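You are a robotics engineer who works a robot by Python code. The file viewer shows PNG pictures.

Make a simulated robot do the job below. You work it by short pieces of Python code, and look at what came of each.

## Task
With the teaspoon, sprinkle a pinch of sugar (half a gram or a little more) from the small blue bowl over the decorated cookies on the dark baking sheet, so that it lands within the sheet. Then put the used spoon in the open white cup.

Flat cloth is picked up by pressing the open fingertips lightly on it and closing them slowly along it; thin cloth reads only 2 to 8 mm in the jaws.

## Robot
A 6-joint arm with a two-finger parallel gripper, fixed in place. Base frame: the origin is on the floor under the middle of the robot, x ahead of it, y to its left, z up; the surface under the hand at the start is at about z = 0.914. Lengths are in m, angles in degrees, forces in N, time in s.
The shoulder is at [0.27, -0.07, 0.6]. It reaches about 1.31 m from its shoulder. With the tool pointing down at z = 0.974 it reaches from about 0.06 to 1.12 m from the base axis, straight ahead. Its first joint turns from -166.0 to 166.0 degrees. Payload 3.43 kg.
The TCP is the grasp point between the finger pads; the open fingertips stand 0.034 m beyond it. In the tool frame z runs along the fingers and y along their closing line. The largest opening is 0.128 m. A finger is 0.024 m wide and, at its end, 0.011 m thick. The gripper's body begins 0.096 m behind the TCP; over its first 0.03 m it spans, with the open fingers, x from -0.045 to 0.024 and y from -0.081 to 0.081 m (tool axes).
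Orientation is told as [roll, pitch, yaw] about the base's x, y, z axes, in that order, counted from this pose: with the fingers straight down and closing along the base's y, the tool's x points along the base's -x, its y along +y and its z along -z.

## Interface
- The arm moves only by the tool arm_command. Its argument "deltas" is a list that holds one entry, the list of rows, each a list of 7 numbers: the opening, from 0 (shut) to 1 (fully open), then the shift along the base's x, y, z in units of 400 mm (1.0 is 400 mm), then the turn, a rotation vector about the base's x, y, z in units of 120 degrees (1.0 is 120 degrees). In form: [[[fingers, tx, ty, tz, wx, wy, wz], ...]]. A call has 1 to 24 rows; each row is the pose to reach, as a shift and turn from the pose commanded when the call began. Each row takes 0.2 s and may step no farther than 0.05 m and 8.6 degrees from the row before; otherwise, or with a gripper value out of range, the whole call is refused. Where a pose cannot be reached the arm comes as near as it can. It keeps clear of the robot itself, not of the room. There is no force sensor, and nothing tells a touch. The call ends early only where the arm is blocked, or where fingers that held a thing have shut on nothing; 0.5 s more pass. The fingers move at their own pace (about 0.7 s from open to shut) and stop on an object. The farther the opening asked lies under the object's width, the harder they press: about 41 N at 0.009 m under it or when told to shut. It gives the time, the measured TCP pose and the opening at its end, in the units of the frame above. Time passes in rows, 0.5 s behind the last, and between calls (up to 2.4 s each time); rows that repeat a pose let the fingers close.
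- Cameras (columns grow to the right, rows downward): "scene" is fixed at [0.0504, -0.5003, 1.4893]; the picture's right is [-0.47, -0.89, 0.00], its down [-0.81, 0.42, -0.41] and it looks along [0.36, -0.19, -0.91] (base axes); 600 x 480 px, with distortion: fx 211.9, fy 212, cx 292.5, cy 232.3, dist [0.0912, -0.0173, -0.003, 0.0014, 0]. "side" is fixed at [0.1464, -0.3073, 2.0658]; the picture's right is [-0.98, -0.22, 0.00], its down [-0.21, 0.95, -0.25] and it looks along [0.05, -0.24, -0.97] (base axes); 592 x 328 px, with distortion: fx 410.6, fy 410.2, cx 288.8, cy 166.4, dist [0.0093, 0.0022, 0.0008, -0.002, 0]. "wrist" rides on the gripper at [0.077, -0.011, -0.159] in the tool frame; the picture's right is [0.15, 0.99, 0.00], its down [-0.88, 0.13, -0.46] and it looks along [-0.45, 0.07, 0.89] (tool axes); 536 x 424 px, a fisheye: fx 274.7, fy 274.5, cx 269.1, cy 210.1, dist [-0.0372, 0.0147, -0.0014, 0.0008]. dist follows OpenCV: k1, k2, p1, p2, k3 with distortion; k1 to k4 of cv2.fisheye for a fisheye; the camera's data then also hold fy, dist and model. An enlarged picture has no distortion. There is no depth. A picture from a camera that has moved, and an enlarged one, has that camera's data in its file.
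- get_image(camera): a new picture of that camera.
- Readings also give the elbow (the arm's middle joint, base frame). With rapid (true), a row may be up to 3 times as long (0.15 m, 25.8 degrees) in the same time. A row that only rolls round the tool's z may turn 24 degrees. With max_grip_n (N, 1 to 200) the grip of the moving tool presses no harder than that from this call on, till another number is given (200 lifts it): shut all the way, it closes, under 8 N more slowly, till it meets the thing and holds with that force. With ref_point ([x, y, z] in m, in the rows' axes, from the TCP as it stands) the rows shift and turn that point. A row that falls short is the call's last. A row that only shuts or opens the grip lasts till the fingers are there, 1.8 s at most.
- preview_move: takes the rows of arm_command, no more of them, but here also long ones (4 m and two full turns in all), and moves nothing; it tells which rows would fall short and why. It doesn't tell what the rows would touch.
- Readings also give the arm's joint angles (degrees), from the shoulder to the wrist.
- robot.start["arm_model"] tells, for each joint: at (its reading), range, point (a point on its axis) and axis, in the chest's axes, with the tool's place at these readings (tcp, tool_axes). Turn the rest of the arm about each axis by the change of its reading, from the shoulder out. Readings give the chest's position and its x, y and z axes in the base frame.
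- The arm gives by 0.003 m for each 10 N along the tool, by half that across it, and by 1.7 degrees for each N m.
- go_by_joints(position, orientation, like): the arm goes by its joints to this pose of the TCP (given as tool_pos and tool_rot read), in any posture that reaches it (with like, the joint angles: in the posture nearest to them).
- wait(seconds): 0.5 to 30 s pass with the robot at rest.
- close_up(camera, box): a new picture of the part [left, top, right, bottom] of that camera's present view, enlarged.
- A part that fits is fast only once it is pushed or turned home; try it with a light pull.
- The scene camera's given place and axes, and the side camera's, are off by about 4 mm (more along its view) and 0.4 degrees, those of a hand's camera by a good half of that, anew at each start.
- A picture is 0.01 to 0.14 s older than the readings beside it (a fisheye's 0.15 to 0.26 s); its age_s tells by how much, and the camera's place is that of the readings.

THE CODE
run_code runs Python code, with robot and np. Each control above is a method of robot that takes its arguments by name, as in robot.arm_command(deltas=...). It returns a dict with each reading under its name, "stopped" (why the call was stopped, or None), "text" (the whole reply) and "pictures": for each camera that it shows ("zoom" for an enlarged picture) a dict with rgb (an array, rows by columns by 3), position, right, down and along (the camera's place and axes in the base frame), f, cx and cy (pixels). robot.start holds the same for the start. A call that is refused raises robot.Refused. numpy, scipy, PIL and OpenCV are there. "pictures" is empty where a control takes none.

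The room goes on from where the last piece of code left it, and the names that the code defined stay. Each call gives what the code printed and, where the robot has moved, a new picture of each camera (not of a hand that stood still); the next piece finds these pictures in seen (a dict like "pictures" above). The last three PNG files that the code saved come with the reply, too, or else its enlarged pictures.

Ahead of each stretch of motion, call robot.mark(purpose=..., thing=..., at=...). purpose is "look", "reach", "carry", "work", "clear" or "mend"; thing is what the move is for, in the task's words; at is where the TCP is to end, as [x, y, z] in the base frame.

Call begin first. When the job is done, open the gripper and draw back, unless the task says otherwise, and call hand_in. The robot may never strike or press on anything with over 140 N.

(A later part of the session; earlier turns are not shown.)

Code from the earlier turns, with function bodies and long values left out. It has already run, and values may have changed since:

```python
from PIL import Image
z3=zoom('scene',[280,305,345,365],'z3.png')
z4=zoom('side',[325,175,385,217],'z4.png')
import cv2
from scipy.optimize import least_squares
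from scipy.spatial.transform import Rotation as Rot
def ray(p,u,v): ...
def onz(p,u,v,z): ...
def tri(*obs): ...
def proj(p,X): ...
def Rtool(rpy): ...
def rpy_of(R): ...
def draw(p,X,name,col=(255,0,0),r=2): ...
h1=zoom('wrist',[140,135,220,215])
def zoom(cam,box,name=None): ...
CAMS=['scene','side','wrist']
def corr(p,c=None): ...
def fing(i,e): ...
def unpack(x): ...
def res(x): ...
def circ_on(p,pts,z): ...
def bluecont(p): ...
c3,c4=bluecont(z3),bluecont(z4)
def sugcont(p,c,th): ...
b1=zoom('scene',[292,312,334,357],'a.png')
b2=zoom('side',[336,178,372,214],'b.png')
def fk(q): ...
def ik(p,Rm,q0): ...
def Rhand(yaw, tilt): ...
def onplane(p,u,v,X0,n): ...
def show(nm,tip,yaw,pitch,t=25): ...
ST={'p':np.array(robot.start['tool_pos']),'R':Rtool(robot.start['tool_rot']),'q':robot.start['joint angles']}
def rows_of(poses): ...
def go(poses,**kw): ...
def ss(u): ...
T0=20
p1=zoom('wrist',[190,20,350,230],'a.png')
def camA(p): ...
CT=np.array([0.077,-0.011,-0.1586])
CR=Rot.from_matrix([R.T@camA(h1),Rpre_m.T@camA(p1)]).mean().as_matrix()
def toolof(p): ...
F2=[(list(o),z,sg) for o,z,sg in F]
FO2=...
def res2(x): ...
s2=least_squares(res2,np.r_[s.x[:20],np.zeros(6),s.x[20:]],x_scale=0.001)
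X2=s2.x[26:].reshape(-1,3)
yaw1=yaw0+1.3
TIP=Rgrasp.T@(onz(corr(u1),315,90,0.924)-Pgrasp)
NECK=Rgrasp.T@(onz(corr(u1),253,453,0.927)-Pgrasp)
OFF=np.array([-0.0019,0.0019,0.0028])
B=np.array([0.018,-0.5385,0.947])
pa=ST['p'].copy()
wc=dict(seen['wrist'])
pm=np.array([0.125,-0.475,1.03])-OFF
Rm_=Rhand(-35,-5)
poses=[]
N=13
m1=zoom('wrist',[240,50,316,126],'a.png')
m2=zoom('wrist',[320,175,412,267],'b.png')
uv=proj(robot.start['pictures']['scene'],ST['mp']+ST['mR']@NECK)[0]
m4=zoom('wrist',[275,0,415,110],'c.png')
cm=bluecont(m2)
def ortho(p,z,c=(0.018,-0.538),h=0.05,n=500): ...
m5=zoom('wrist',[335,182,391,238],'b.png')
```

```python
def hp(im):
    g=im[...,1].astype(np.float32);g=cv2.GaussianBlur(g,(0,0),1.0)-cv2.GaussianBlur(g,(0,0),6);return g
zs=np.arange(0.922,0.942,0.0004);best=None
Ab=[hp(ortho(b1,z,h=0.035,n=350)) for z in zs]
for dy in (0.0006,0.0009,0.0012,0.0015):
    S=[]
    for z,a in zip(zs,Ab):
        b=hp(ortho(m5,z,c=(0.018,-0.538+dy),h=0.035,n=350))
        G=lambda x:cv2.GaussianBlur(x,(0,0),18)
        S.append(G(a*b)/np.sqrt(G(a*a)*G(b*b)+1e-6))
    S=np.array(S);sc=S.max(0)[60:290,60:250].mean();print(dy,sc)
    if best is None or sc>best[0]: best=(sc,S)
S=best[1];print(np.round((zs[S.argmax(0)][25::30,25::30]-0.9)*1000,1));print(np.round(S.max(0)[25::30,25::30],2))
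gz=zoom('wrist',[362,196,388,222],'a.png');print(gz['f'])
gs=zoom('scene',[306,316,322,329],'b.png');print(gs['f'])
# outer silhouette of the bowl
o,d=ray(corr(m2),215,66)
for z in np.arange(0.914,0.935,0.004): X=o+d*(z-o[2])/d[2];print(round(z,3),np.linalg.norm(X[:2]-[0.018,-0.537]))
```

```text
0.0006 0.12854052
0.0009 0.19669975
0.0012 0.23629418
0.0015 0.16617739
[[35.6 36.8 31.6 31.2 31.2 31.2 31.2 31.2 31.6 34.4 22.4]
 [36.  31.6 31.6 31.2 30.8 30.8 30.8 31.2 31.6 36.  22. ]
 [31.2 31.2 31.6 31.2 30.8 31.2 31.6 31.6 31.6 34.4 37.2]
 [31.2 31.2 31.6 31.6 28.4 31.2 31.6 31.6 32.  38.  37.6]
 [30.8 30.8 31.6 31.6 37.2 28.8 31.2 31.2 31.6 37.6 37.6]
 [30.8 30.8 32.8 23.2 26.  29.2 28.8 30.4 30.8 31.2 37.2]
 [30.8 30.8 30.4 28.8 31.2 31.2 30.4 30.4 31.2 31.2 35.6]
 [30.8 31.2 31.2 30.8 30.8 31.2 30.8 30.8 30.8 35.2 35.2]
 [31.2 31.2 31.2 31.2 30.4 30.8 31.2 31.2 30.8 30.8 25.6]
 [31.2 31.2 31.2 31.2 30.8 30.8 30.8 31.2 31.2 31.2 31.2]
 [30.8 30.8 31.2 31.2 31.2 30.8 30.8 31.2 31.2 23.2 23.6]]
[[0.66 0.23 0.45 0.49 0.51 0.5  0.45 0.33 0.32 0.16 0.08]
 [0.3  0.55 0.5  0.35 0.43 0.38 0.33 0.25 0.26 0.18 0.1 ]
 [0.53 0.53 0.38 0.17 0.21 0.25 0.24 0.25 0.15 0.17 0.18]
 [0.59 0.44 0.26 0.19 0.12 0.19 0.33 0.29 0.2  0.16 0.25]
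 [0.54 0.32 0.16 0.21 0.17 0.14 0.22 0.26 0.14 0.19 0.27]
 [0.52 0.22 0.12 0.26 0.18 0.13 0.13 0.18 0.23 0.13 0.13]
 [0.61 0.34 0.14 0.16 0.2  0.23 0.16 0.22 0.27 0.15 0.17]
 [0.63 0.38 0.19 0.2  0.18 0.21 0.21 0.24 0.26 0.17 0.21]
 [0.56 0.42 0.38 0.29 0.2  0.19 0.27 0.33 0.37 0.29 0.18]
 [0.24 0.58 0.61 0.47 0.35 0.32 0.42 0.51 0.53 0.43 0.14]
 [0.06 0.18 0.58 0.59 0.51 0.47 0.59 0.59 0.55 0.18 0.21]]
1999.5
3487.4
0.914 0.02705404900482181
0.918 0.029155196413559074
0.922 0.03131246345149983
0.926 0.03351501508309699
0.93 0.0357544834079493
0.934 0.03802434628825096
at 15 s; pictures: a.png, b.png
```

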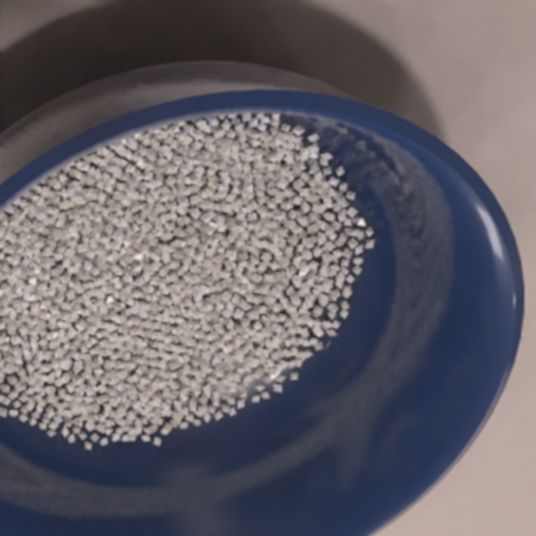

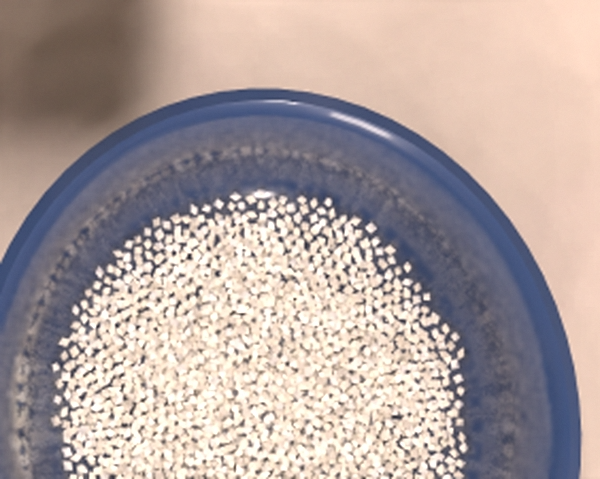

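```python
TIP=np.array([0.0940,0.0018,0.0630]);NECK=np.array([0.0525,0.0,0.0443])
ax=(TIP-NECK);L=np.linalg.norm(ax);ax/=L;ay=np.array([0,1.,0]);ay-=ax*(ay@ax);ay/=np.linalg.norm(ay);az=np.cross(ax,ay)
SP=[]
for rr in np.linspace(0,1,8):
    for a in np.arange(0,6.28,0.26):
        x=rr*np.cos(a);y=rr*np.sin(a)*(1-0.12*x)
        SP.append(NECK+ax*L/2*(1+x)+ay*0.0147*y+az*(0.0012+0.009*(1-rr**2.4)))
ENDp=np.array([-0.0396,0.0,0.023])
for f in np.linspace(0,1,30): SP.append(NECK+(ENDp-NECK)*f+az*0.002)
SP=np.array(SP)
BC=np.array([0.018,-0.5378]);YS=-35
fw=np.array([np.cos(np.radians(YS)),np.sin(np.radians(YS)),0])
def spose(a,z,pitch,lat=0):
    Rm=Rhand(YS+2,T0-pitch);tip=np.r_[BC,z]+a*fw+lat*np.array([-fw[1],fw[0],0]);return tip-Rm@TIP,Rm
def clear(p,Rm):
    W=p+SP@Rm.T;rr=np.linalg.norm(W[:,:2]-BC,axis=1)
    d=np.where(W[:,2]<0.952,0.0407-np.hypot(rr,W[:,2]-0.9564),np.hypot(rr-0.0417,W[:,2]-0.952)-0.0013)
    return round(d.min()*1000,1),round(W[:,2].min(),4),int(d.argmin())
KEY=[(-0.010,0.958,48),(-0.010,0.934,48),(-0.007,0.9265,46),(0.002,0.9245,38),(0.011,0.9245,31),(0.019,0.9265,26),(0.025,0.932,19),(0.029,0.942,9),(0.030,0.955,0),(0.028,0.975,-5)]
for k in KEY: print(k,clear(*spose(*k)))
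OFF=np.array([-0.0018,0.0020,0.0024])
ph,Rh=spose(*KEY[0]);pa=ST['p'].copy();Ra=ST['R'].copy()
def slerp(Ra,Rb,w): return Rot.from_rotvec(w*Rot.from_matrix(Rb@Ra.T).as_rotvec()).as_matrix()@Ra
poses=[];N=11
for i in range(1,N+1):
    u=i/N;w=ss(u);Rm=slerp(Ra,Rh,w)
    tip=(pa+Ra@TIP)*(1-w)+(ph-OFF+Rh@TIP)*w+[0,0,0.025*np.sin(np.pi*u)**2]
    poses.append((0,tip-Rm@TIP,Rm));print(tip+OFF,clear(tip-Rm@TIP+OFF,Rm))
print(ik(ph,Rh,ST['q']))
```

```text
(-0.01, 0.958, 48) (np.float64(17.7), np.float64(0.9573), 73)
(-0.01, 0.934, 48) (np.float64(3.8), np.float64(0.9333), 88)
(-0.007, 0.9265, 46) (np.float64(3.7), np.float64(0.9257), 137)
(0.002, 0.9245, 38) (np.float64(4.5), np.float64(0.9236), 202)
(0.011, 0.9245, 31) (np.float64(2.2), np.float64(0.9231), 204)
(0.019, 0.9265, 26) (np.float64(1.5), np.float64(0.9244), 206)
(0.025, 0.932, 19) (np.float64(0.7), np.float64(0.9286), 207)
(0.029, 0.942, 9) (np.float64(-17.6), np.float64(0.9362), 213)
(0.03, 0.955, 0) (np.float64(-69.3), np.float64(0.9449), 229)
(0.028, 0.975, -5) (np.float64(13.7), np.float64(0.9528), 209)
[ 0.1919 -0.5271  0.9606] (np.float64(87.7), np.float64(0.9585), 222)
[ 0.18   -0.5274  0.9659] (np.float64(85.2), np.float64(0.964), 218)
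[ 0.1622 -0.5279  0.9728] (np.float64(80.7), np.float64(0.9712), 158)
[ 0.1402 -0.5285  0.9791] (np.float64(66.1), np.float64(0.9778), 132)
[ 0.1157 -0.5292  0.9829] (np.float64(50.9), np.float64(0.9818), 105)
[ 0.0904 -0.5298  0.9828] (np.float64(36.4), np.float64(0.9819), 102)
[ 0.0658 -0.5305  0.9789] (np.float64(25.3), np.float64(0.978), 150)
[ 0.0439 -0.5311  0.9724] (np.float64(22.7), np.float64(0.9716), 198)
[ 0.0261 -0.5316  0.9654] (np.float64(26.9), np.float64(0.9646), 196)
[ 0.0142 -0.5319  0.96  ] (np.float64(21.2), np.float64(0.9593), 71)
[ 0.0098 -0.5321  0.958 ] (np.float64(17.7), np.float64(0.9573), 73)
[112.5117   1.4165   0.      81.0477 -28.1146 101.5602  95.7303]
at 15 s; pictures: none, as the robot has not moved
```

```python
robot.mark(purpose='carry',thing='teaspoon',at=ph.tolist())
r=go(poses)
n1=zoom('wrist',[215,0,345,130],'a.png')
n2=zoom('scene',[280,300,345,365],'b.png')
print(ph,fk(ST['q'])[0],toolof(n1)[0])
```

```text
clock: 17.0
tool_pos: [-0.0331, -0.502, 1.0574]
tool_rot: [0.1, -28.3, 147.2]
finger_gap: 0.0064
joint angles: [112.4, 1.3, 0.0, 81.1, -28.3, 101.7, 95.6]
elbow: [0.2498, -0.1238, 1.1725]
joints allow a turn about the tool's z of: [70.0, -260.0]
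chest position: [0.2707, -0.0009, 0.5984]
chest axes: [[1.0, 0.0, -0.0009], [0.0, 1.0, 0.0017], [0.0009, -0.0017, 1.0]]
stopped None err [-0.0009  0.0015  0.002 ] [0.0889 0.2998 0.2472]
[-0.034  -0.5015  1.0578] [-0.0331 -0.5002  1.0588] [-0.0332 -0.5019  1.0591]
at 17 s; pictures: scene, wrist, side, a.png, b.png
```

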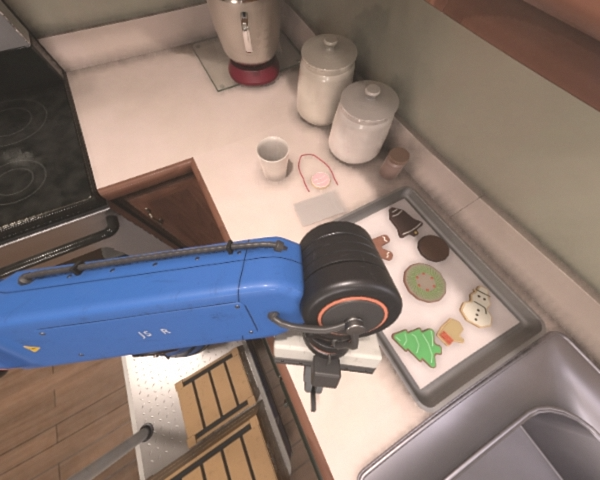

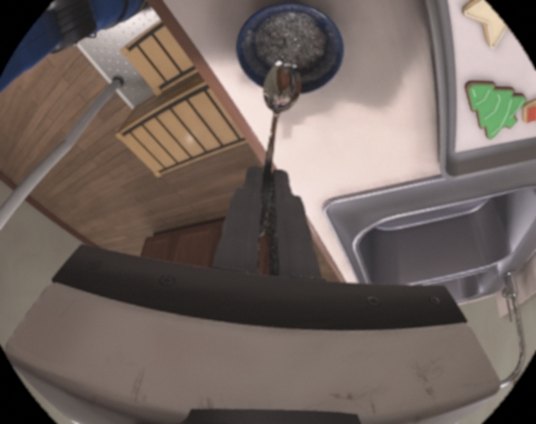

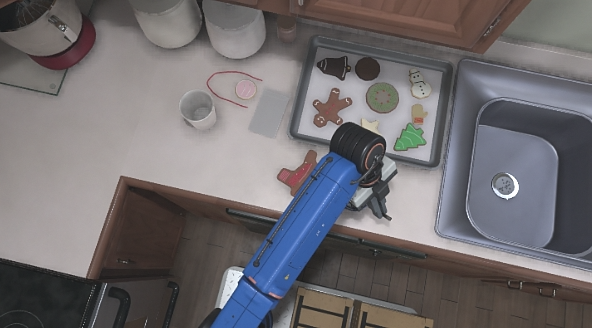

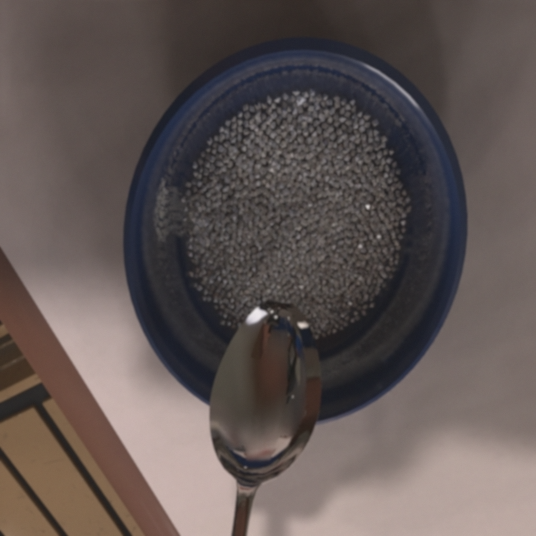

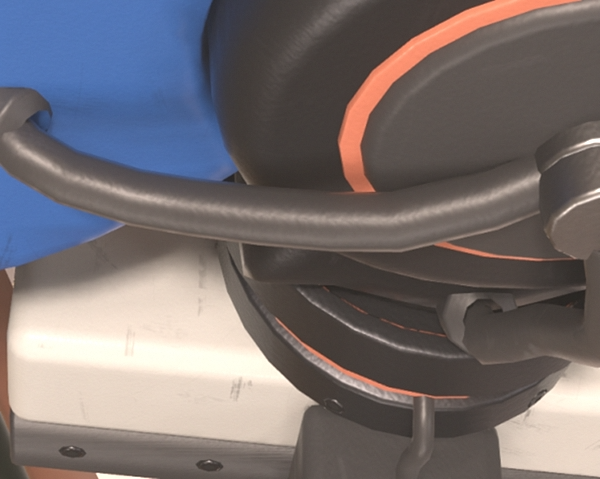

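```python
rim=[(124,250),(467,225),(300,38),(190,85),(400,78),(145,345),(205,402),(335,420),(420,360),(142,150),(450,145)]
for z in (0.950,0.952,0.954): print(z,circ_on(n1,rim,z))
pt,Rt=toolof(n1);print(pt+Rt@TIP,proj(corr(n1),pt+Rt@TIP), onz(corr(n1),277,302,(pt+Rt@TIP)[2]))
print('cmd tip',ST['p']+ST['R']@TIP)
KEY=[(-0.010,0.958,48),(-0.010,0.935,48),(-0.007,0.9265,46),(0.002,0.9243,39),(0.011,0.9245,33),(0.019,0.9265,28.5),(0.025,0.932,21.5),(0.029,0.943,12),(0.030,0.958,2),(0.028,0.975,-5)]
from scipy.interpolate import PchipInterpolator
tk=[0,4,6,8.5,11,13.5,16,18.5,21,24]
K=np.array(KEY);f=PchipInterpolator([-1]+tk+[25],np.vstack([K[0],K,K[-1]]))
for i in range(1,25): print(i,f(i),clear(*spose(*f(i))))
```

```text
0.95 (array([ 0.0133, -0.5362,  0.0432]), np.float64(0.0004093193942666692))
0.952 (array([ 0.014 , -0.5366,  0.0428]), np.float64(0.0004054121479185309))
0.954 (array([ 0.0147, -0.5369,  0.0424]), np.float64(0.00040150503602071937))
[ 0.0105 -0.5322  0.9592] [[278.9482 303.9219]] [ 0.0111 -0.5319  0.9592]
cmd tip [ 0.0116 -0.5341  0.9556]
1 [-0.01    0.9553 48.    ] (np.float64(15.9), np.float64(0.9546), 49)
2 [-0.01    0.9489 48.    ] (np.float64(11.6), np.float64(0.9482), 44)
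3 [-0.01    0.9413 48.    ] (np.float64(7.3), np.float64(0.9406), 65)
4 [-0.01   0.935 48.   ] (np.float64(4.3), np.float64(0.9343), 88)
5 [-0.009   0.9299 47.3621] (np.float64(3.1), np.float64(0.9292), 112)
6 [-0.007   0.9265 46.    ] (np.float64(3.7), np.float64(0.9257), 137)
7 [-0.0039  0.9252 43.6349] (np.float64(5.4), np.float64(0.9244), 137)
8 [ 0.0001  0.9244 40.4392] (np.float64(5.8), np.float64(0.9236), 202)
9 [ 0.0038  0.9243 37.7135] (np.float64(5.2), np.float64(0.9234), 203)
10 [ 0.0075  0.9244 35.2323] (np.float64(4.7), np.float64(0.9234), 203)
11 [ 0.011   0.9245 33.    ] (np.float64(4.2), np.float64(0.9233), 204)
12 [ 0.0144  0.925  31.2013] (np.float64(4.0), np.float64(0.9236), 205)
13 [ 0.0176  0.9259 29.5046] (np.float64(4.2), np.float64(0.9244), 206)
14 [ 0.0203  0.9272 27.3287] (np.float64(4.0), np.float64(0.9253), 207)
15 [ 0.0229  0.9293 24.5988] (np.float64(3.5), np.float64(0.927), 207)
16 [ 0.025  0.932 21.5  ] (np.float64(3.2), np.float64(0.9292), 208)
17 [ 0.0269  0.9357 17.9307] (np.float64(2.7), np.float64(0.9321), 208)
18 [ 0.0285  0.9405 13.9772] (np.float64(2.7), np.float64(0.936), 208)
19 [0.0293 0.9457 9.9505] (np.float64(3.0), np.float64(0.9402), 208)
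20 [0.0298 0.9518 5.6542] (np.float64(3.8), np.float64(0.945), 208)
21 [0.03  0.958 2.   ] (np.float64(5.4), np.float64(0.9501), 208)
22 [ 0.0295  0.965  -1.1353] (np.float64(8.5), np.float64(0.9521), 208)
23 [ 0.0285  0.9719 -3.8454] (np.float64(12.1), np.float64(0.9525), 208)
24 [ 0.028  0.975 -5.   ] (np.float64(13.7), np.float64(0.9528), 209)
at 17 s; pictures: none, as the robot has not moved
```

```python
n3=zoom('wrist',[440,65,536,165],'a.png')
t1=zoom('scene',[385,318,450,395],'b.png')
t2=zoom('side',[385,118,445,168],'c.png')
n5=zoom('wrist',[252,5,332,85])
```

```text
at 17 s; pictures: a.png, b.png, c.png
```

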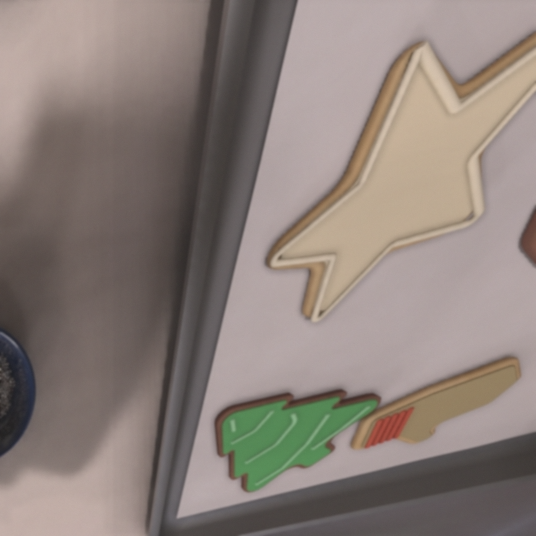

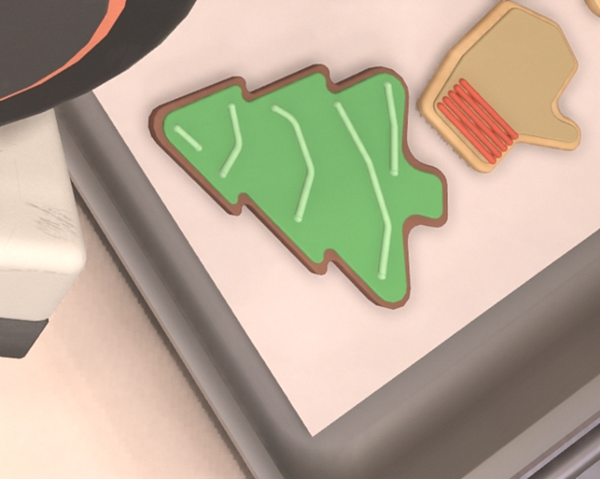

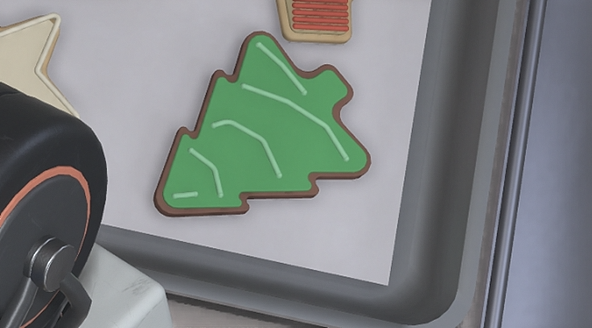

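```python
def nrm(im): return np.clip(im.astype(float)*230/np.percentile(im,98),0,255).astype(np.uint8)
O=[nrm(ortho(p,0.93,h=0.04,n=640)) for p in (b1,b2,m5,n5)]
Image.fromarray(np.vstack([np.hstack(O[:2]),np.hstack(O[2:])])).save('a.png')
```

```text
at 17 s; pictures: a.png
```

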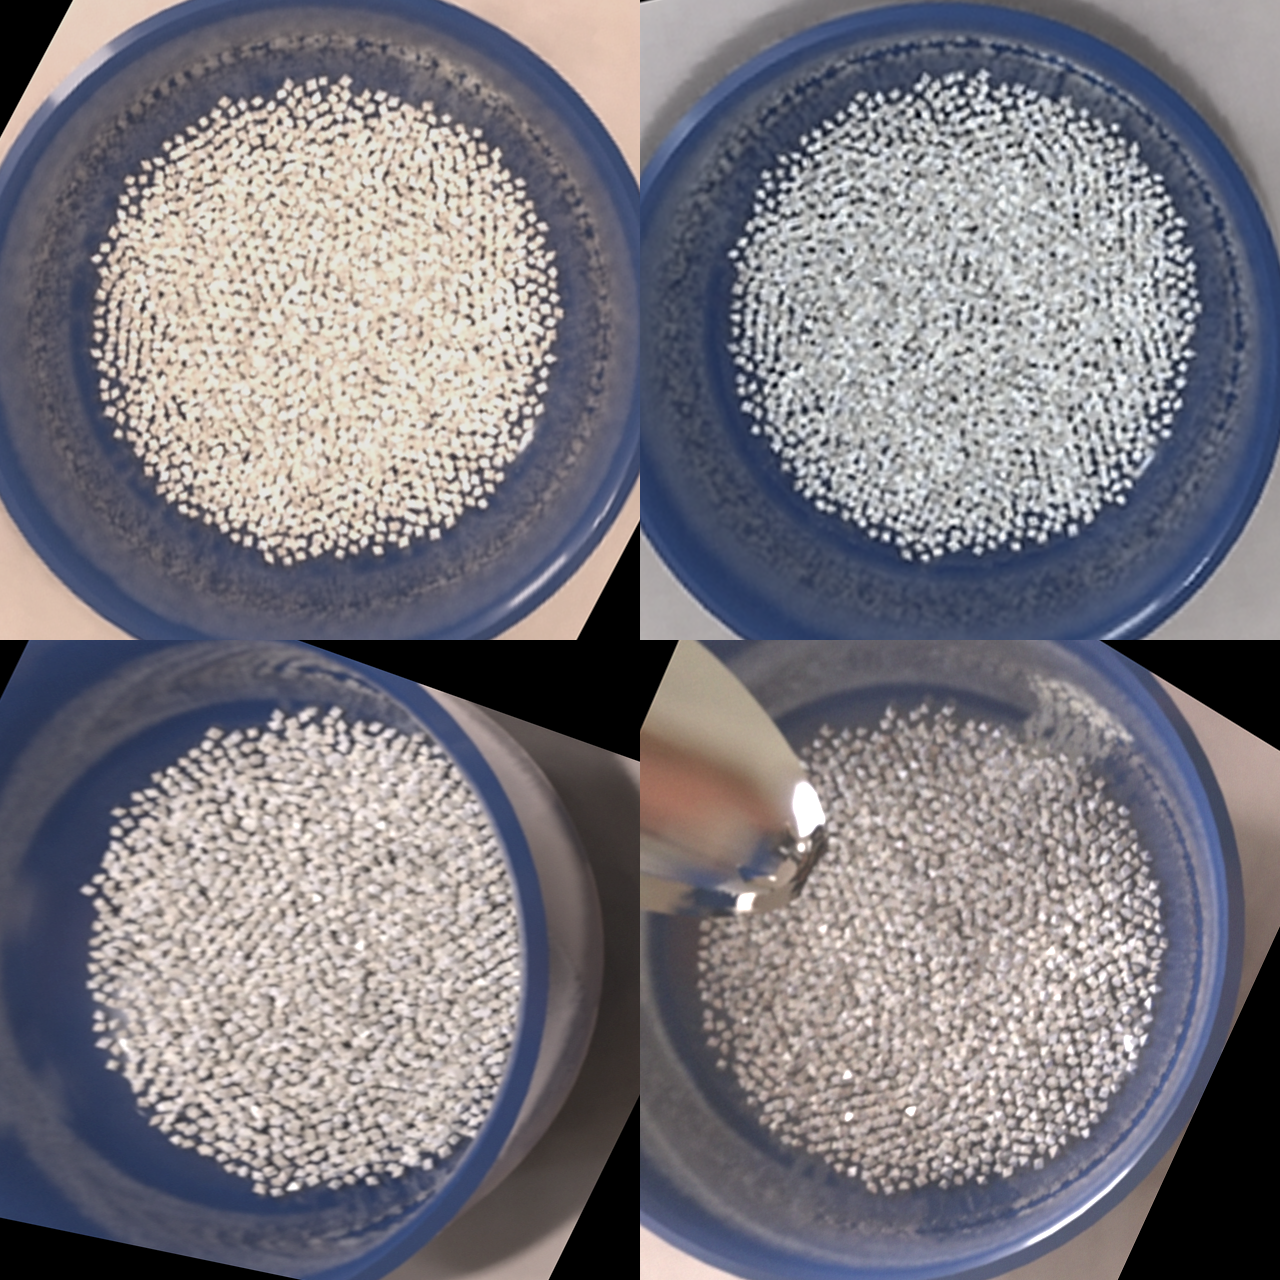

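```python
def fromortho(p,u,v):
    X=np.array([0.018-0.04+0.08*u/639,-0.538+0.04-0.08*v/639,0.93]);return (p,*proj(corr(p),X)[0])
GR=[[(b1,345,80),(b2,343,74),(m5,336,72),(n5,309,69)],[(b1,271,560),(b2,267,556),(m5,260,550),(n5,233,548)],[(b1,97,259),(b2,93,255),(m5,88,250)],[(b1,437,536),(b2,433,532),(m5,428,525),(n5,399,524)]]
F3=[(list(o),z,sg) for o,z,sg in F2]
F3[5][0].append((m4,305,331))
F3[14]=([(t1,313,436),(t2,388,286),(n3,177,518)],0.917,0.002)
F3+=[([fromortho(*o) for o in g],0.93,0.02) for g in GR]
F3+=[([(t1,188,139),(t2,185,195),(n3,233,425)],0.925,0.004),([(t1,383,276),(t2,346,159),(n3,257,485)],0.925,0.004)]
for p in (m2,m4,m5): p['stop']=2
for p in (n1,n3,n5): p['stop']=3
TP=[toolof(h1),toolof(p1),toolof(m2),toolof(n1)]
RIM=[(z3,c3[::4]),(z4,c4[::4]),(m2,cm[::4]),(n1,rim)]
def res3(x,fs):
    c=unpack(x);e=x[18];dz=x[19];D=x[20:44].reshape(4,6);fo=x[44:46];rm=x[46:50];X=x[50:].reshape(-1,3)
    r=list(D[:,:3].ravel()/0.0008)+list(D[:,3:].ravel()/np.radians(0.1))+list(fo/fs)
    def cc(p):
        q=corr(p,c)
        if p['cam']=='wrist':
            d=D[p['stop']];q['position']=q['position']+d[:3];M=Rot.from_rotvec(d[3:]).as_matrix()
            for k in('right','down','along'): q[k]=M@q[k]
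        return q
    for k in CAMS:
        sg=0.55 if k=='wrist' else 1
        r+=list(c[k][:3]/(sg*np.array([.003,.003,.005])))+list(c[k][3:]/(sg*np.radians(.35)))
    r+=[(e-0.001)/0.0007,dz/0.001]
    for (obs,z,sg),Xi in zip(F3,X):
        r.append((Xi[2]-z-dz)/sg)
        for p,u,v in obs: r+=list((proj(cc(p),Xi)[0]-[u,v])/(2 if p['cam']=='wrist' else 1.3))
    for p,i,t,u,v in FO2:
        t=np.array(t);t[1]+=np.sign(t[1])*e;t[[0,2]]+=fo
        M=Rot.from_rotvec(D[i,3:]).as_matrix()
        r+=list((proj(cc(p),TP[i][0]+TP[i][1]@CT+D[i,:3]+M@TP[i][1]@(t-CT))[0]-[u,v])/2.5)
    for p,pts in RIM:
        q=cc(p)
        r+=[(np.linalg.norm(onz(q,u,v,rm[2])[:2]-rm[:2])-rm[3])/0.0005 for u,v in pts]
    return np.array(r)
for fs in (0.0002,0.002):
    x0=np.r_[s2.x[:20],np.zeros(26),[0.018,-0.538,0.95,0.043],np.concatenate([onz(corr(o[0][0]),*o[0][1:],z) for o,z,sg in F3])]
    s3_=least_squares(res3,x0,x_scale=0.001,args=(fs,),loss='soft_l1',f_scale=1.5,max_nfev=12)
    x=s3_.x;print(fs,s3_.cost,unpack(x),x[18:20]);print(x[20:44].reshape(4,6),x[44:46],'rim',x[46:50]);print(x[50:].reshape(-1,3)[[5,14,15,16,17,18,19,20,21]])
```

```text
0.0002 46.02402770228316 {'scene': array([ 0.002 , -0.0011, -0.0022, -0.0069,  0.0045,  0.0023]), 'side': array([-0.0005,  0.0011, -0.0051, -0.003 , -0.0027, -0.0022]), 'wrist': array([ 0.0019,  0.0012,  0.001 , -0.0013, -0.0005,  0.0001])} [0.0011 0.0003]
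[[-0.0002  0.0012  0.0003  0.0008 -0.0003 -0.0005]
 [-0.0006 -0.0003 -0.0004 -0.0005  0.0007  0.0001]
 [-0.     -0.      0.0004 -0.0006  0.0002 -0.0004]
 [ 0.0012 -0.0005 -0.0008 -0.0001 -0.0017 -0.0005]] [ 0.0001 -0.    ] rim [ 0.0159 -0.5374  0.9503  0.0431]
[[ 0.168  -0.6074  0.9223]
 [-0.1801 -0.6918  0.9175]
 [ 0.5043 -0.521   0.9244]
 [ 0.4593 -0.5088  0.9272]
 [ 0.3687 -0.4858  0.9165]
 [ 0.0186 -0.5072  0.9287]
 [ 0.0092 -0.5676  0.9292]
 [-0.0127 -0.5297  0.929 ]
 [ 0.03   -0.5646  0.9288]]
0.002 45.015415299181385 {'scene': array([ 0.0022, -0.0014, -0.0024, -0.0068,  0.0043,  0.002 ]), 'side': array([-0.0007,  0.0012, -0.0053, -0.0027, -0.0026, -0.0025]), 'wrist': array([ 0.0021,  0.0008,  0.0005, -0.0013, -0.0005, -0.0001])} [0.001  0.0005]
[[ 0.0001  0.001   0.0003  0.0007 -0.0006 -0.0003]
 [-0.0009 -0.0003 -0.0005 -0.0004  0.001   0.0001]
 [-0.0002  0.      0.0003 -0.0005  0.0004 -0.0005]
 [ 0.0009 -0.0005 -0.0007 -0.0001 -0.0014 -0.0005]] [ 0.001  -0.0011] rim [ 0.0161 -0.5377  0.9503  0.0431]
[[ 0.1682 -0.6077  0.9223]
 [-0.18   -0.6921  0.9177]
 [ 0.5043 -0.521   0.925 ]
 [ 0.4593 -0.5089  0.9278]
 [ 0.3689 -0.4859  0.9167]
 [ 0.0187 -0.5075  0.9287]
 [ 0.0093 -0.5679  0.9292]
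 [-0.0126 -0.53    0.9289]
 [ 0.0302 -0.5649  0.9287]]
at 17 s; pictures: none, as the robot has not moved
```

```python
CAL=unpack(s3_.x)
BC=np.array([0.016,-0.5375]);OFF=np.array([0.0,0.0014,0.0028])
KEY=[(-0.0063,0.9584,48),(-0.009,0.934,48),(-0.007,0.925,46),(0.002,0.9228,39),(0.011,0.923,33),(0.019,0.925,28.5),(0.025,0.931,21.5),(0.029,0.9425,12),(0.030,0.958,2),(0.027,0.974,-5)]
K=np.array(KEY);f=PchipInterpolator([-1]+tk+[25],np.vstack([K[0],K,K[-1]]))
poses=[]
for i in range(1,25):
    p,Rm=spose(*f(i));poses.append((0,p-OFF,Rm))
print(poses[0][1]-ST['p'])
robot.mark(purpose='work',thing='sugar in the small blue bowl',at=(poses[-1][1]+OFF).tolist())
r=go(poses)
o1=zoom('wrist',[240,50,316,126],'a.png')
o2=zoom('scene',[280,300,345,365],'b.png')
o3=zoom('side',[325,175,385,217],'c.png')
```

```text
[-0.0011 -0.001  -0.0029]
clock: 22.2
tool_pos: [-0.0561, -0.4918, 0.992]
tool_rot: [0.0, 24.7, 147.1]
finger_gap: 0.0064
joint angles: [138.9, 2.0, 0.0, 87.3, 23.9, 97.3, 75.6]
elbow: [0.2211, -0.113, 1.1672]
joints allow a turn about the tool's z of: [90.0, -240.0]
chest position: [0.2706, -0.0008, 0.5984]
chest axes: [[1.0, 0.0, -0.0007], [0.0, 1.0, 0.0015], [0.0007, -0.0015, 1.0]]
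stopped None err [-0.0014  0.0002  0.0034] [0.1632 0.2517 0.1   ]
at 23 s; pictures: scene, wrist, side, a.png, b.png, c.png
```

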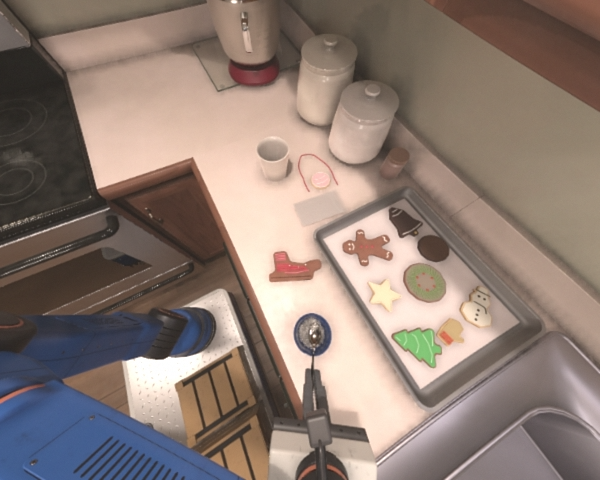

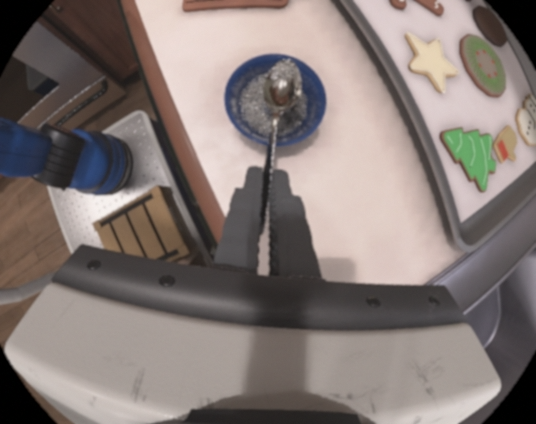

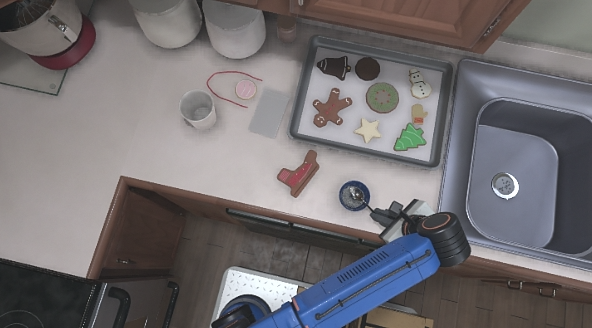

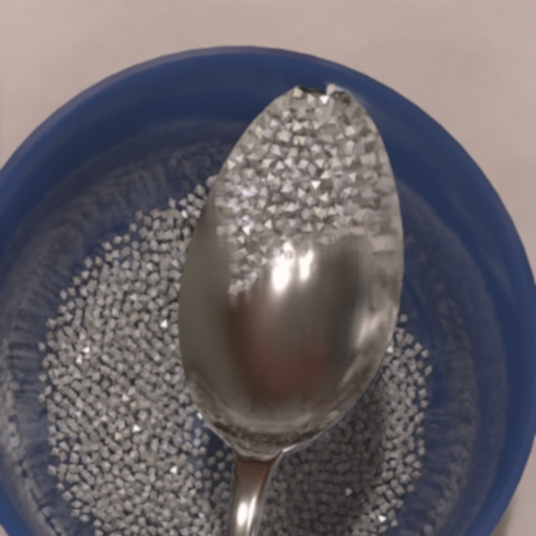

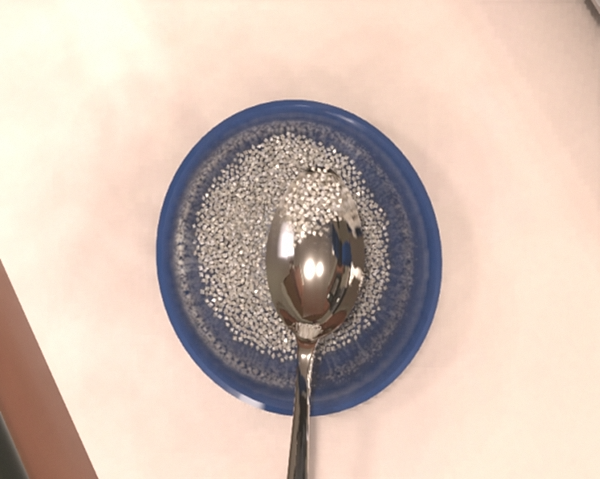

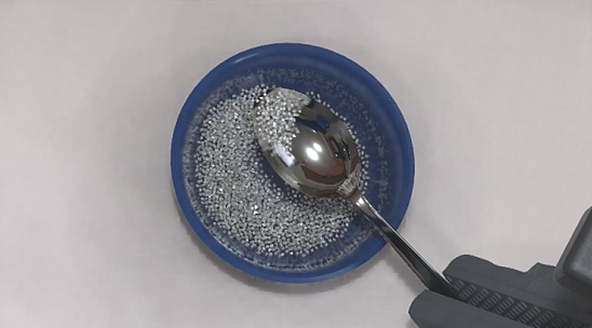

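```python
def crop(p,X,half,name,sc=5):
    u,v=proj(corr(p),X)[0];h=int(half*p['f']/((X-p['position'])@p['along']))
    im=Image.fromarray(p['rgb']).crop((int(u-h),int(v-h),int(u+h),int(v+h))).resize((900,900),Image.BICUBIC);im.save(name);print(h)
Xc=ST['mp']+ST['mR']@(TIP-ax*0.011)
def look_spoon(Xc,half=0.016):
    for cam,nm in (('wrist','a.png'),('scene','b.png'),('side','c.png')):
        u,v=proj(seen[cam],Xc)[0];p=zoom(cam,[u-18,v-15,u+18,v+15]);crop(p,Xc,half,nm)
look_spoon(Xc)
```

```text
168
118
64
at 23 s; pictures: a.png, b.png, c.png
```

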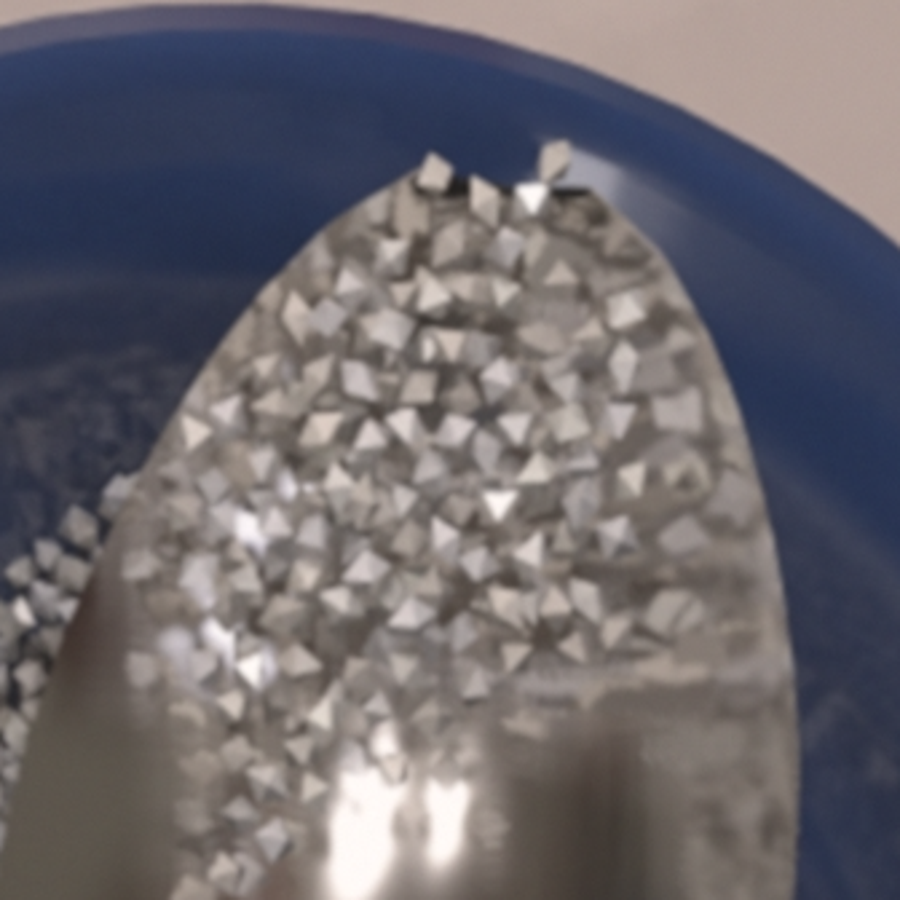

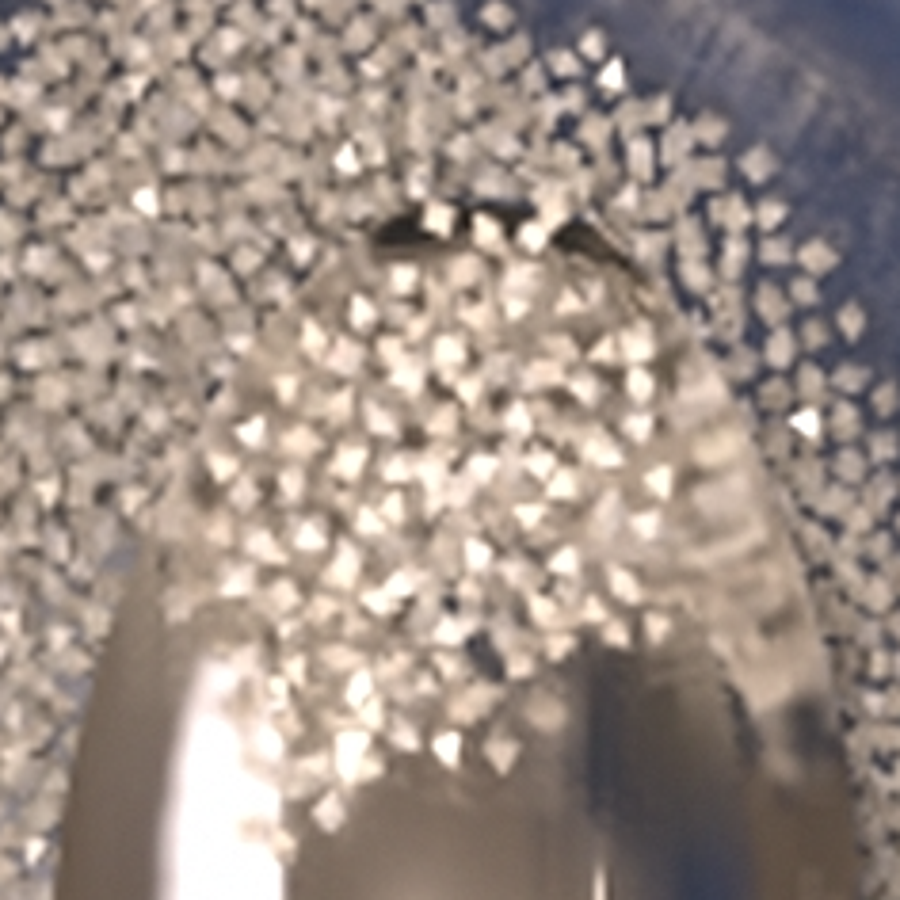

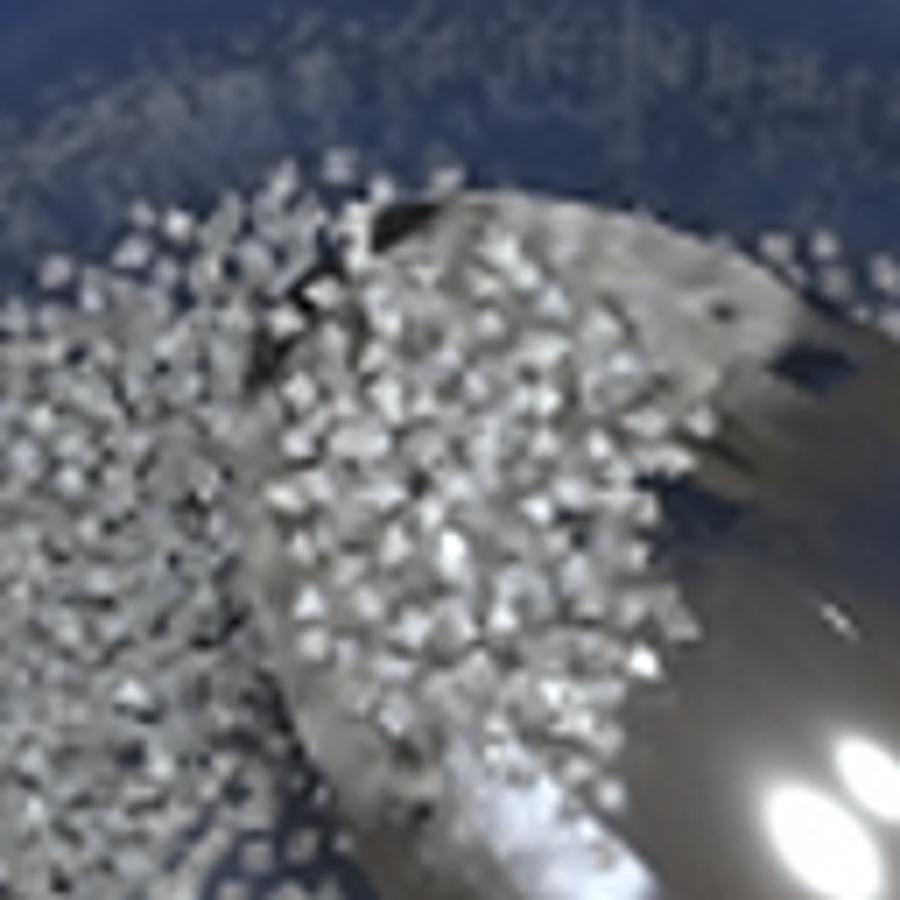

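```python
print(tri((corr(o1),317,90),(corr(o2),321,168),(corr(o3),262,95)), 'model',ST['mp']+ST['mR']@TIP, toolof(o1)[0]+toolof(o1)[1]@TIP,'cmd',ST['p']+ST['R']@TIP)
print(tri((corr(o1),257,456),(corr(o2),307,340),(corr(o3),356,197)), 'model',ST['mp']+ST['mR']@NECK)
print(circ_on(o2,bluecont(o2),0.950),circ_on(o3,bluecont(o3),0.950),circ_on(z3,c3,0.950))
o4=zoom('wrist',[220,45,332,157],'a.png');print(circ_on(o4,bluecont(o4),0.950))
o5=zoom('side',[336,178,372,214],'b.png')
o6=zoom('scene',[292,312,334,357],'c.png')
```

```text
(array([ 0.0339, -0.5524,  0.9773]), [0.0008, 0.0003, 0.0004]) model [ 0.0367 -0.554   0.974 ] [ 0.0345 -0.5522  0.9732] cmd [ 0.0381 -0.5544  0.9712]
(array([-0.0037, -0.526 ,  0.9764]), [0.0003, 0.0011, 0.0013]) model [-0.0005 -0.5278  0.9737]
(array([ 0.0159, -0.5376,  0.043 ]), np.float64(6.468241670211249e-05)) (array([ 0.0159, -0.5378,  0.0433]), np.float64(3.2529450918999066e-05)) (array([ 0.0161, -0.5377,  0.043 ]), np.float64(5.131216867886127e-05))
(array([ 0.017 , -0.5372,  0.0431]), np.float64(5.295025804508273e-05))
at 23 s; pictures: a.png, b.png, c.png
```

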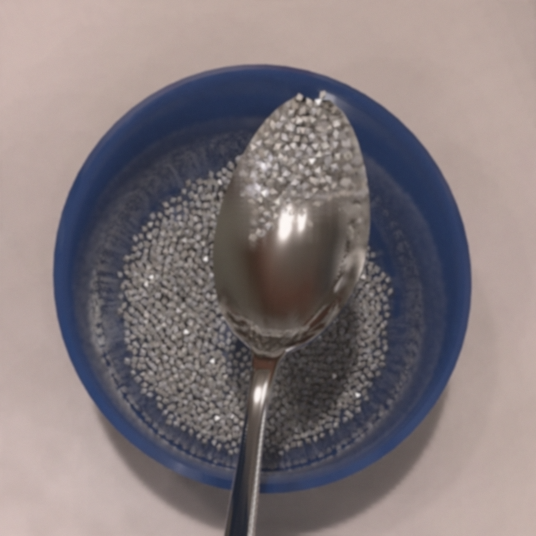

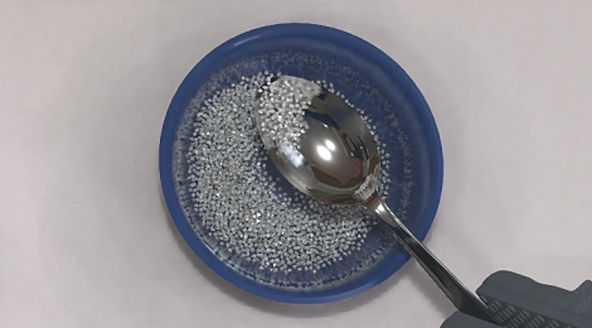

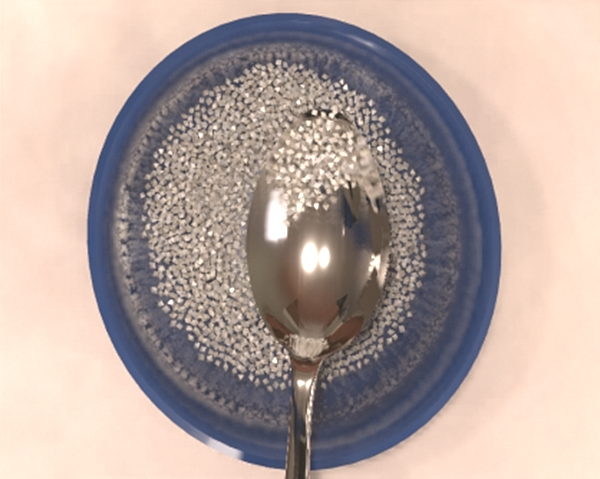

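```python
def clear(p,Rm):
    W=p+SP@Rm.T;rr=np.linalg.norm(W[:,:2]-BC,axis=1)
    d=np.where(W[:,2]<0.950,0.0407-np.hypot(rr,W[:,2]-0.9544),np.hypot(rr-0.0417,W[:,2]-0.950)-0.0013)
    return round(float(d.min())*1000,1),round(float(W[:,2].min()),4),int(d.argmin())
KEY=[(0.027,0.974,-5),(0.020,0.954,10),(0.013,0.936,25),(0.013,0.9248,32),(0.021,0.925,28),(0.0285,0.9305,21.5),(0.0325,0.9425,12),(0.033,0.959,1),(0.029,0.984,-10)]
tk2=[0,3.5,6.5,9.5,12.5,15,17.5,20,24]
K=np.array(KEY);f=PchipInterpolator([-1]+tk2+[25],np.vstack([K[0],K,K[-1]]))
poses=[]
for i in range(1,25):
    p,Rm=spose(*f(i));poses.append((0,p-OFF,Rm));print(i,f(i),clear(p,Rm),clear(p-0.004*fw+[0,0,0.002],Rm))
```

```text
1 [ 0.0261  0.9712 -2.97  ] (14.8, 0.9539, 208) (17.5, 0.9559, 207)
2 [0.0238 0.9647 1.8311] (14.5, 0.9568, 207) (16.8, 0.9588, 205)
3 [0.0212 0.9573 7.4703] (13.5, 0.951, 205) (15.4, 0.953, 204)
4 [ 0.0187  0.951  12.4959] (12.4, 0.9461, 205) (14.0, 0.9481, 203)
5 [ 0.0157  0.9445 18.041 ] (11.3, 0.941, 204) (12.5, 0.943, 202)
6 [ 0.0134  0.9385 23.1052] (9.9, 0.936, 203) (10.7, 0.938, 202)
7 [ 0.013   0.9336 26.6233] (8.6, 0.9316, 204) (9.1, 0.9336, 202)
8 [ 0.013   0.9287 29.6932] (7.1, 0.9272, 204) (7.4, 0.9292, 203)
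9 [ 0.013   0.9253 31.7024] (6.2, 0.924, 205) (6.2, 0.926, 203)
10 [ 0.0134  0.9248 31.8273] (5.9, 0.9235, 205) (6.1, 0.9255, 203)
11 [ 0.0159  0.9249 30.6675] (5.9, 0.9234, 205) (6.0, 0.9254, 204)
12 [ 0.0194  0.9249 28.9144] (4.9, 0.9233, 175) (5.5, 0.9253, 205)
13 [ 0.0225  0.9254 27.0014] (3.5, 0.9235, 175) (5.0, 0.9255, 206)
14 [ 0.0258  0.9275 24.4723] (3.1, 0.9252, 175) (5.2, 0.9272, 207)
15 [ 0.0285  0.9305 21.5   ] (3.2, 0.9277, 175) (5.3, 0.9297, 207)
16 [ 0.0306  0.9345 18.0232] (4.0, 0.9309, 175) (5.6, 0.9329, 208)
17 [ 0.0321  0.9397 14.046 ] (4.5, 0.9352, 209) (6.0, 0.9372, 208)
18 [0.0327 0.9455 9.8267] (4.8, 0.9399, 209) (6.6, 0.9419, 208)
19 [0.0329 0.9522 5.1338] (5.4, 0.9452, 209) (7.6, 0.9472, 208)
20 [0.033 0.959 1.   ] (6.8, 0.9507, 209) (9.2, 0.9527, 208)
21 [ 0.0324  0.9665 -2.657 ] (-65.8, 0.95, 229) (12.2, 0.952, 208)
22 [ 0.031   0.9747 -6.2229] (-65.9, 0.9496, 229) (16.0, 0.9516, 209)
23 [ 0.0296  0.9813 -8.9273] (-65.9, 0.9497, 229) (19.2, 0.9517, 209)
24 [  0.029   0.984 -10.   ] (-65.9, 0.9499, 229) (20.6, 0.9519, 209)
at 23 s; pictures: none, as the robot has not moved
```

```python
robot.mark(purpose='work',thing='sugar in the small blue bowl',at=(poses[-1][1]+OFF).tolist())
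r=go(poses)
o1=zoom('wrist',[240,50,316,126],'a.png')
o5=zoom('side',[336,178,372,214],'b.png')
o6=zoom('scene',[292,312,334,357],'c.png')
```

```text
clock: 27.9
tool_pos: [-0.0558, -0.492, 0.9913]
tool_rot: [-0.4, 29.7, 147.1]
finger_gap: 0.0064
joint angles: [140.7, 2.5, 0.0, 88.0, 28.5, 98.6, 74.2]
elbow: [0.2155, -0.1145, 1.171]
joints allow a turn about the tool's z of: [90.0, -240.0]
chest position: [0.2706, -0.0008, 0.5984]
chest axes: [[1.0, 0.0, -0.0007], [0.0, 1.0, 0.0015], [0.0007, -0.0015, 1.0]]
stopped None err [-0.0018  0.0005  0.0025] [0.4543 0.063  0.2991]
at 28 s; pictures: scene, wrist, side, a.png, b.png, c.png
```

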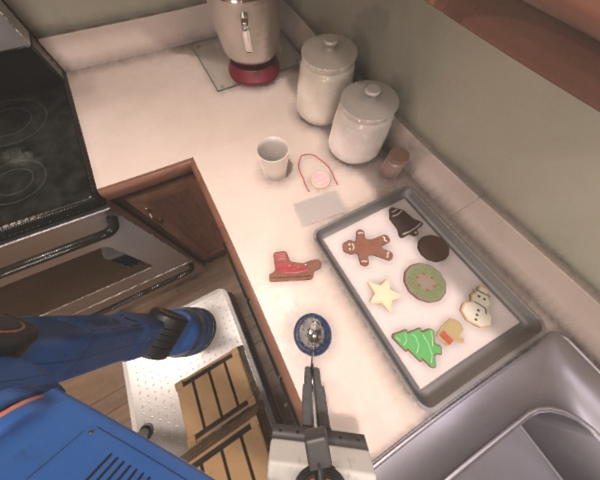

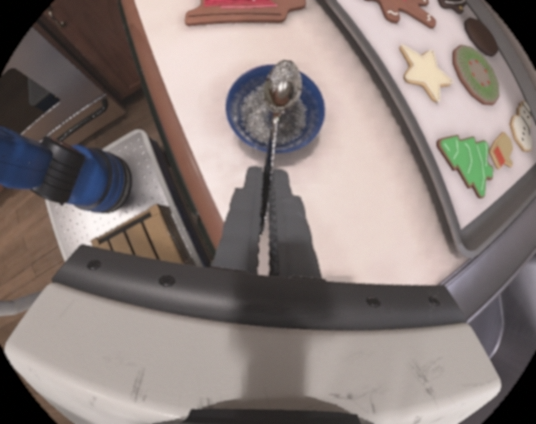

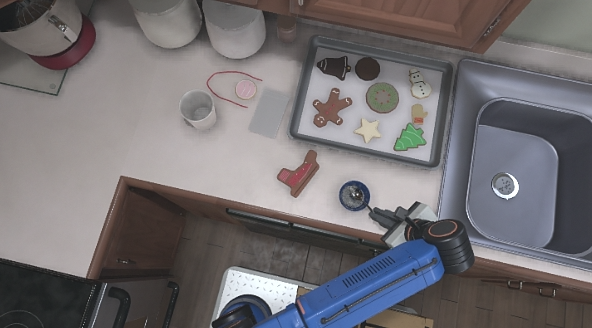

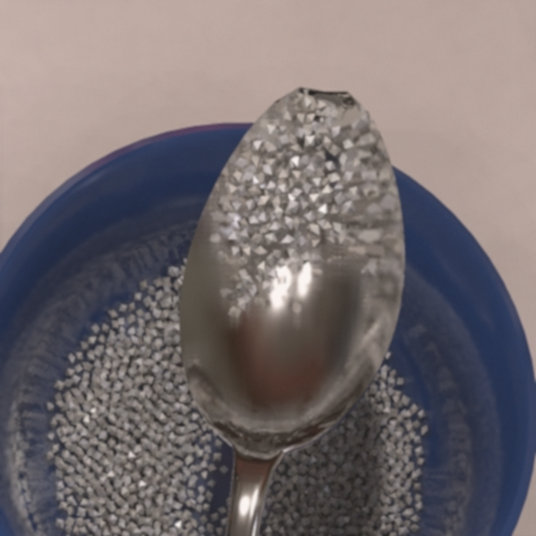

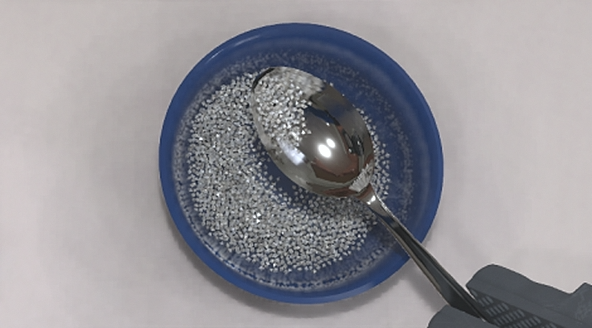

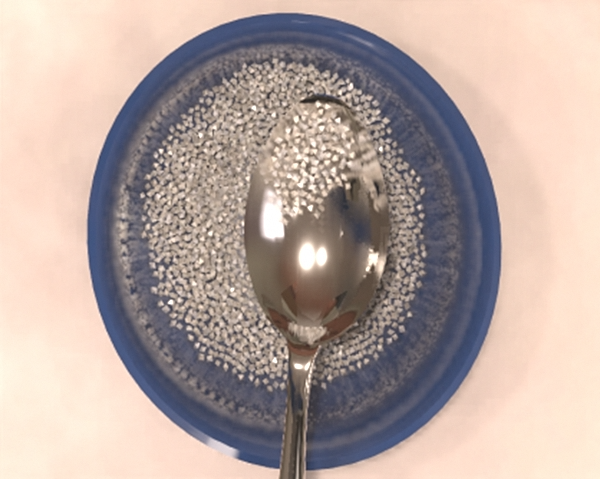

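```python
Xc=ST['mp']+ST['mR']@(TIP-ax*0.015)
look_spoon(Xc)
```

```text
167
120
65
at 28 s; pictures: a.png, b.png, c.png
```

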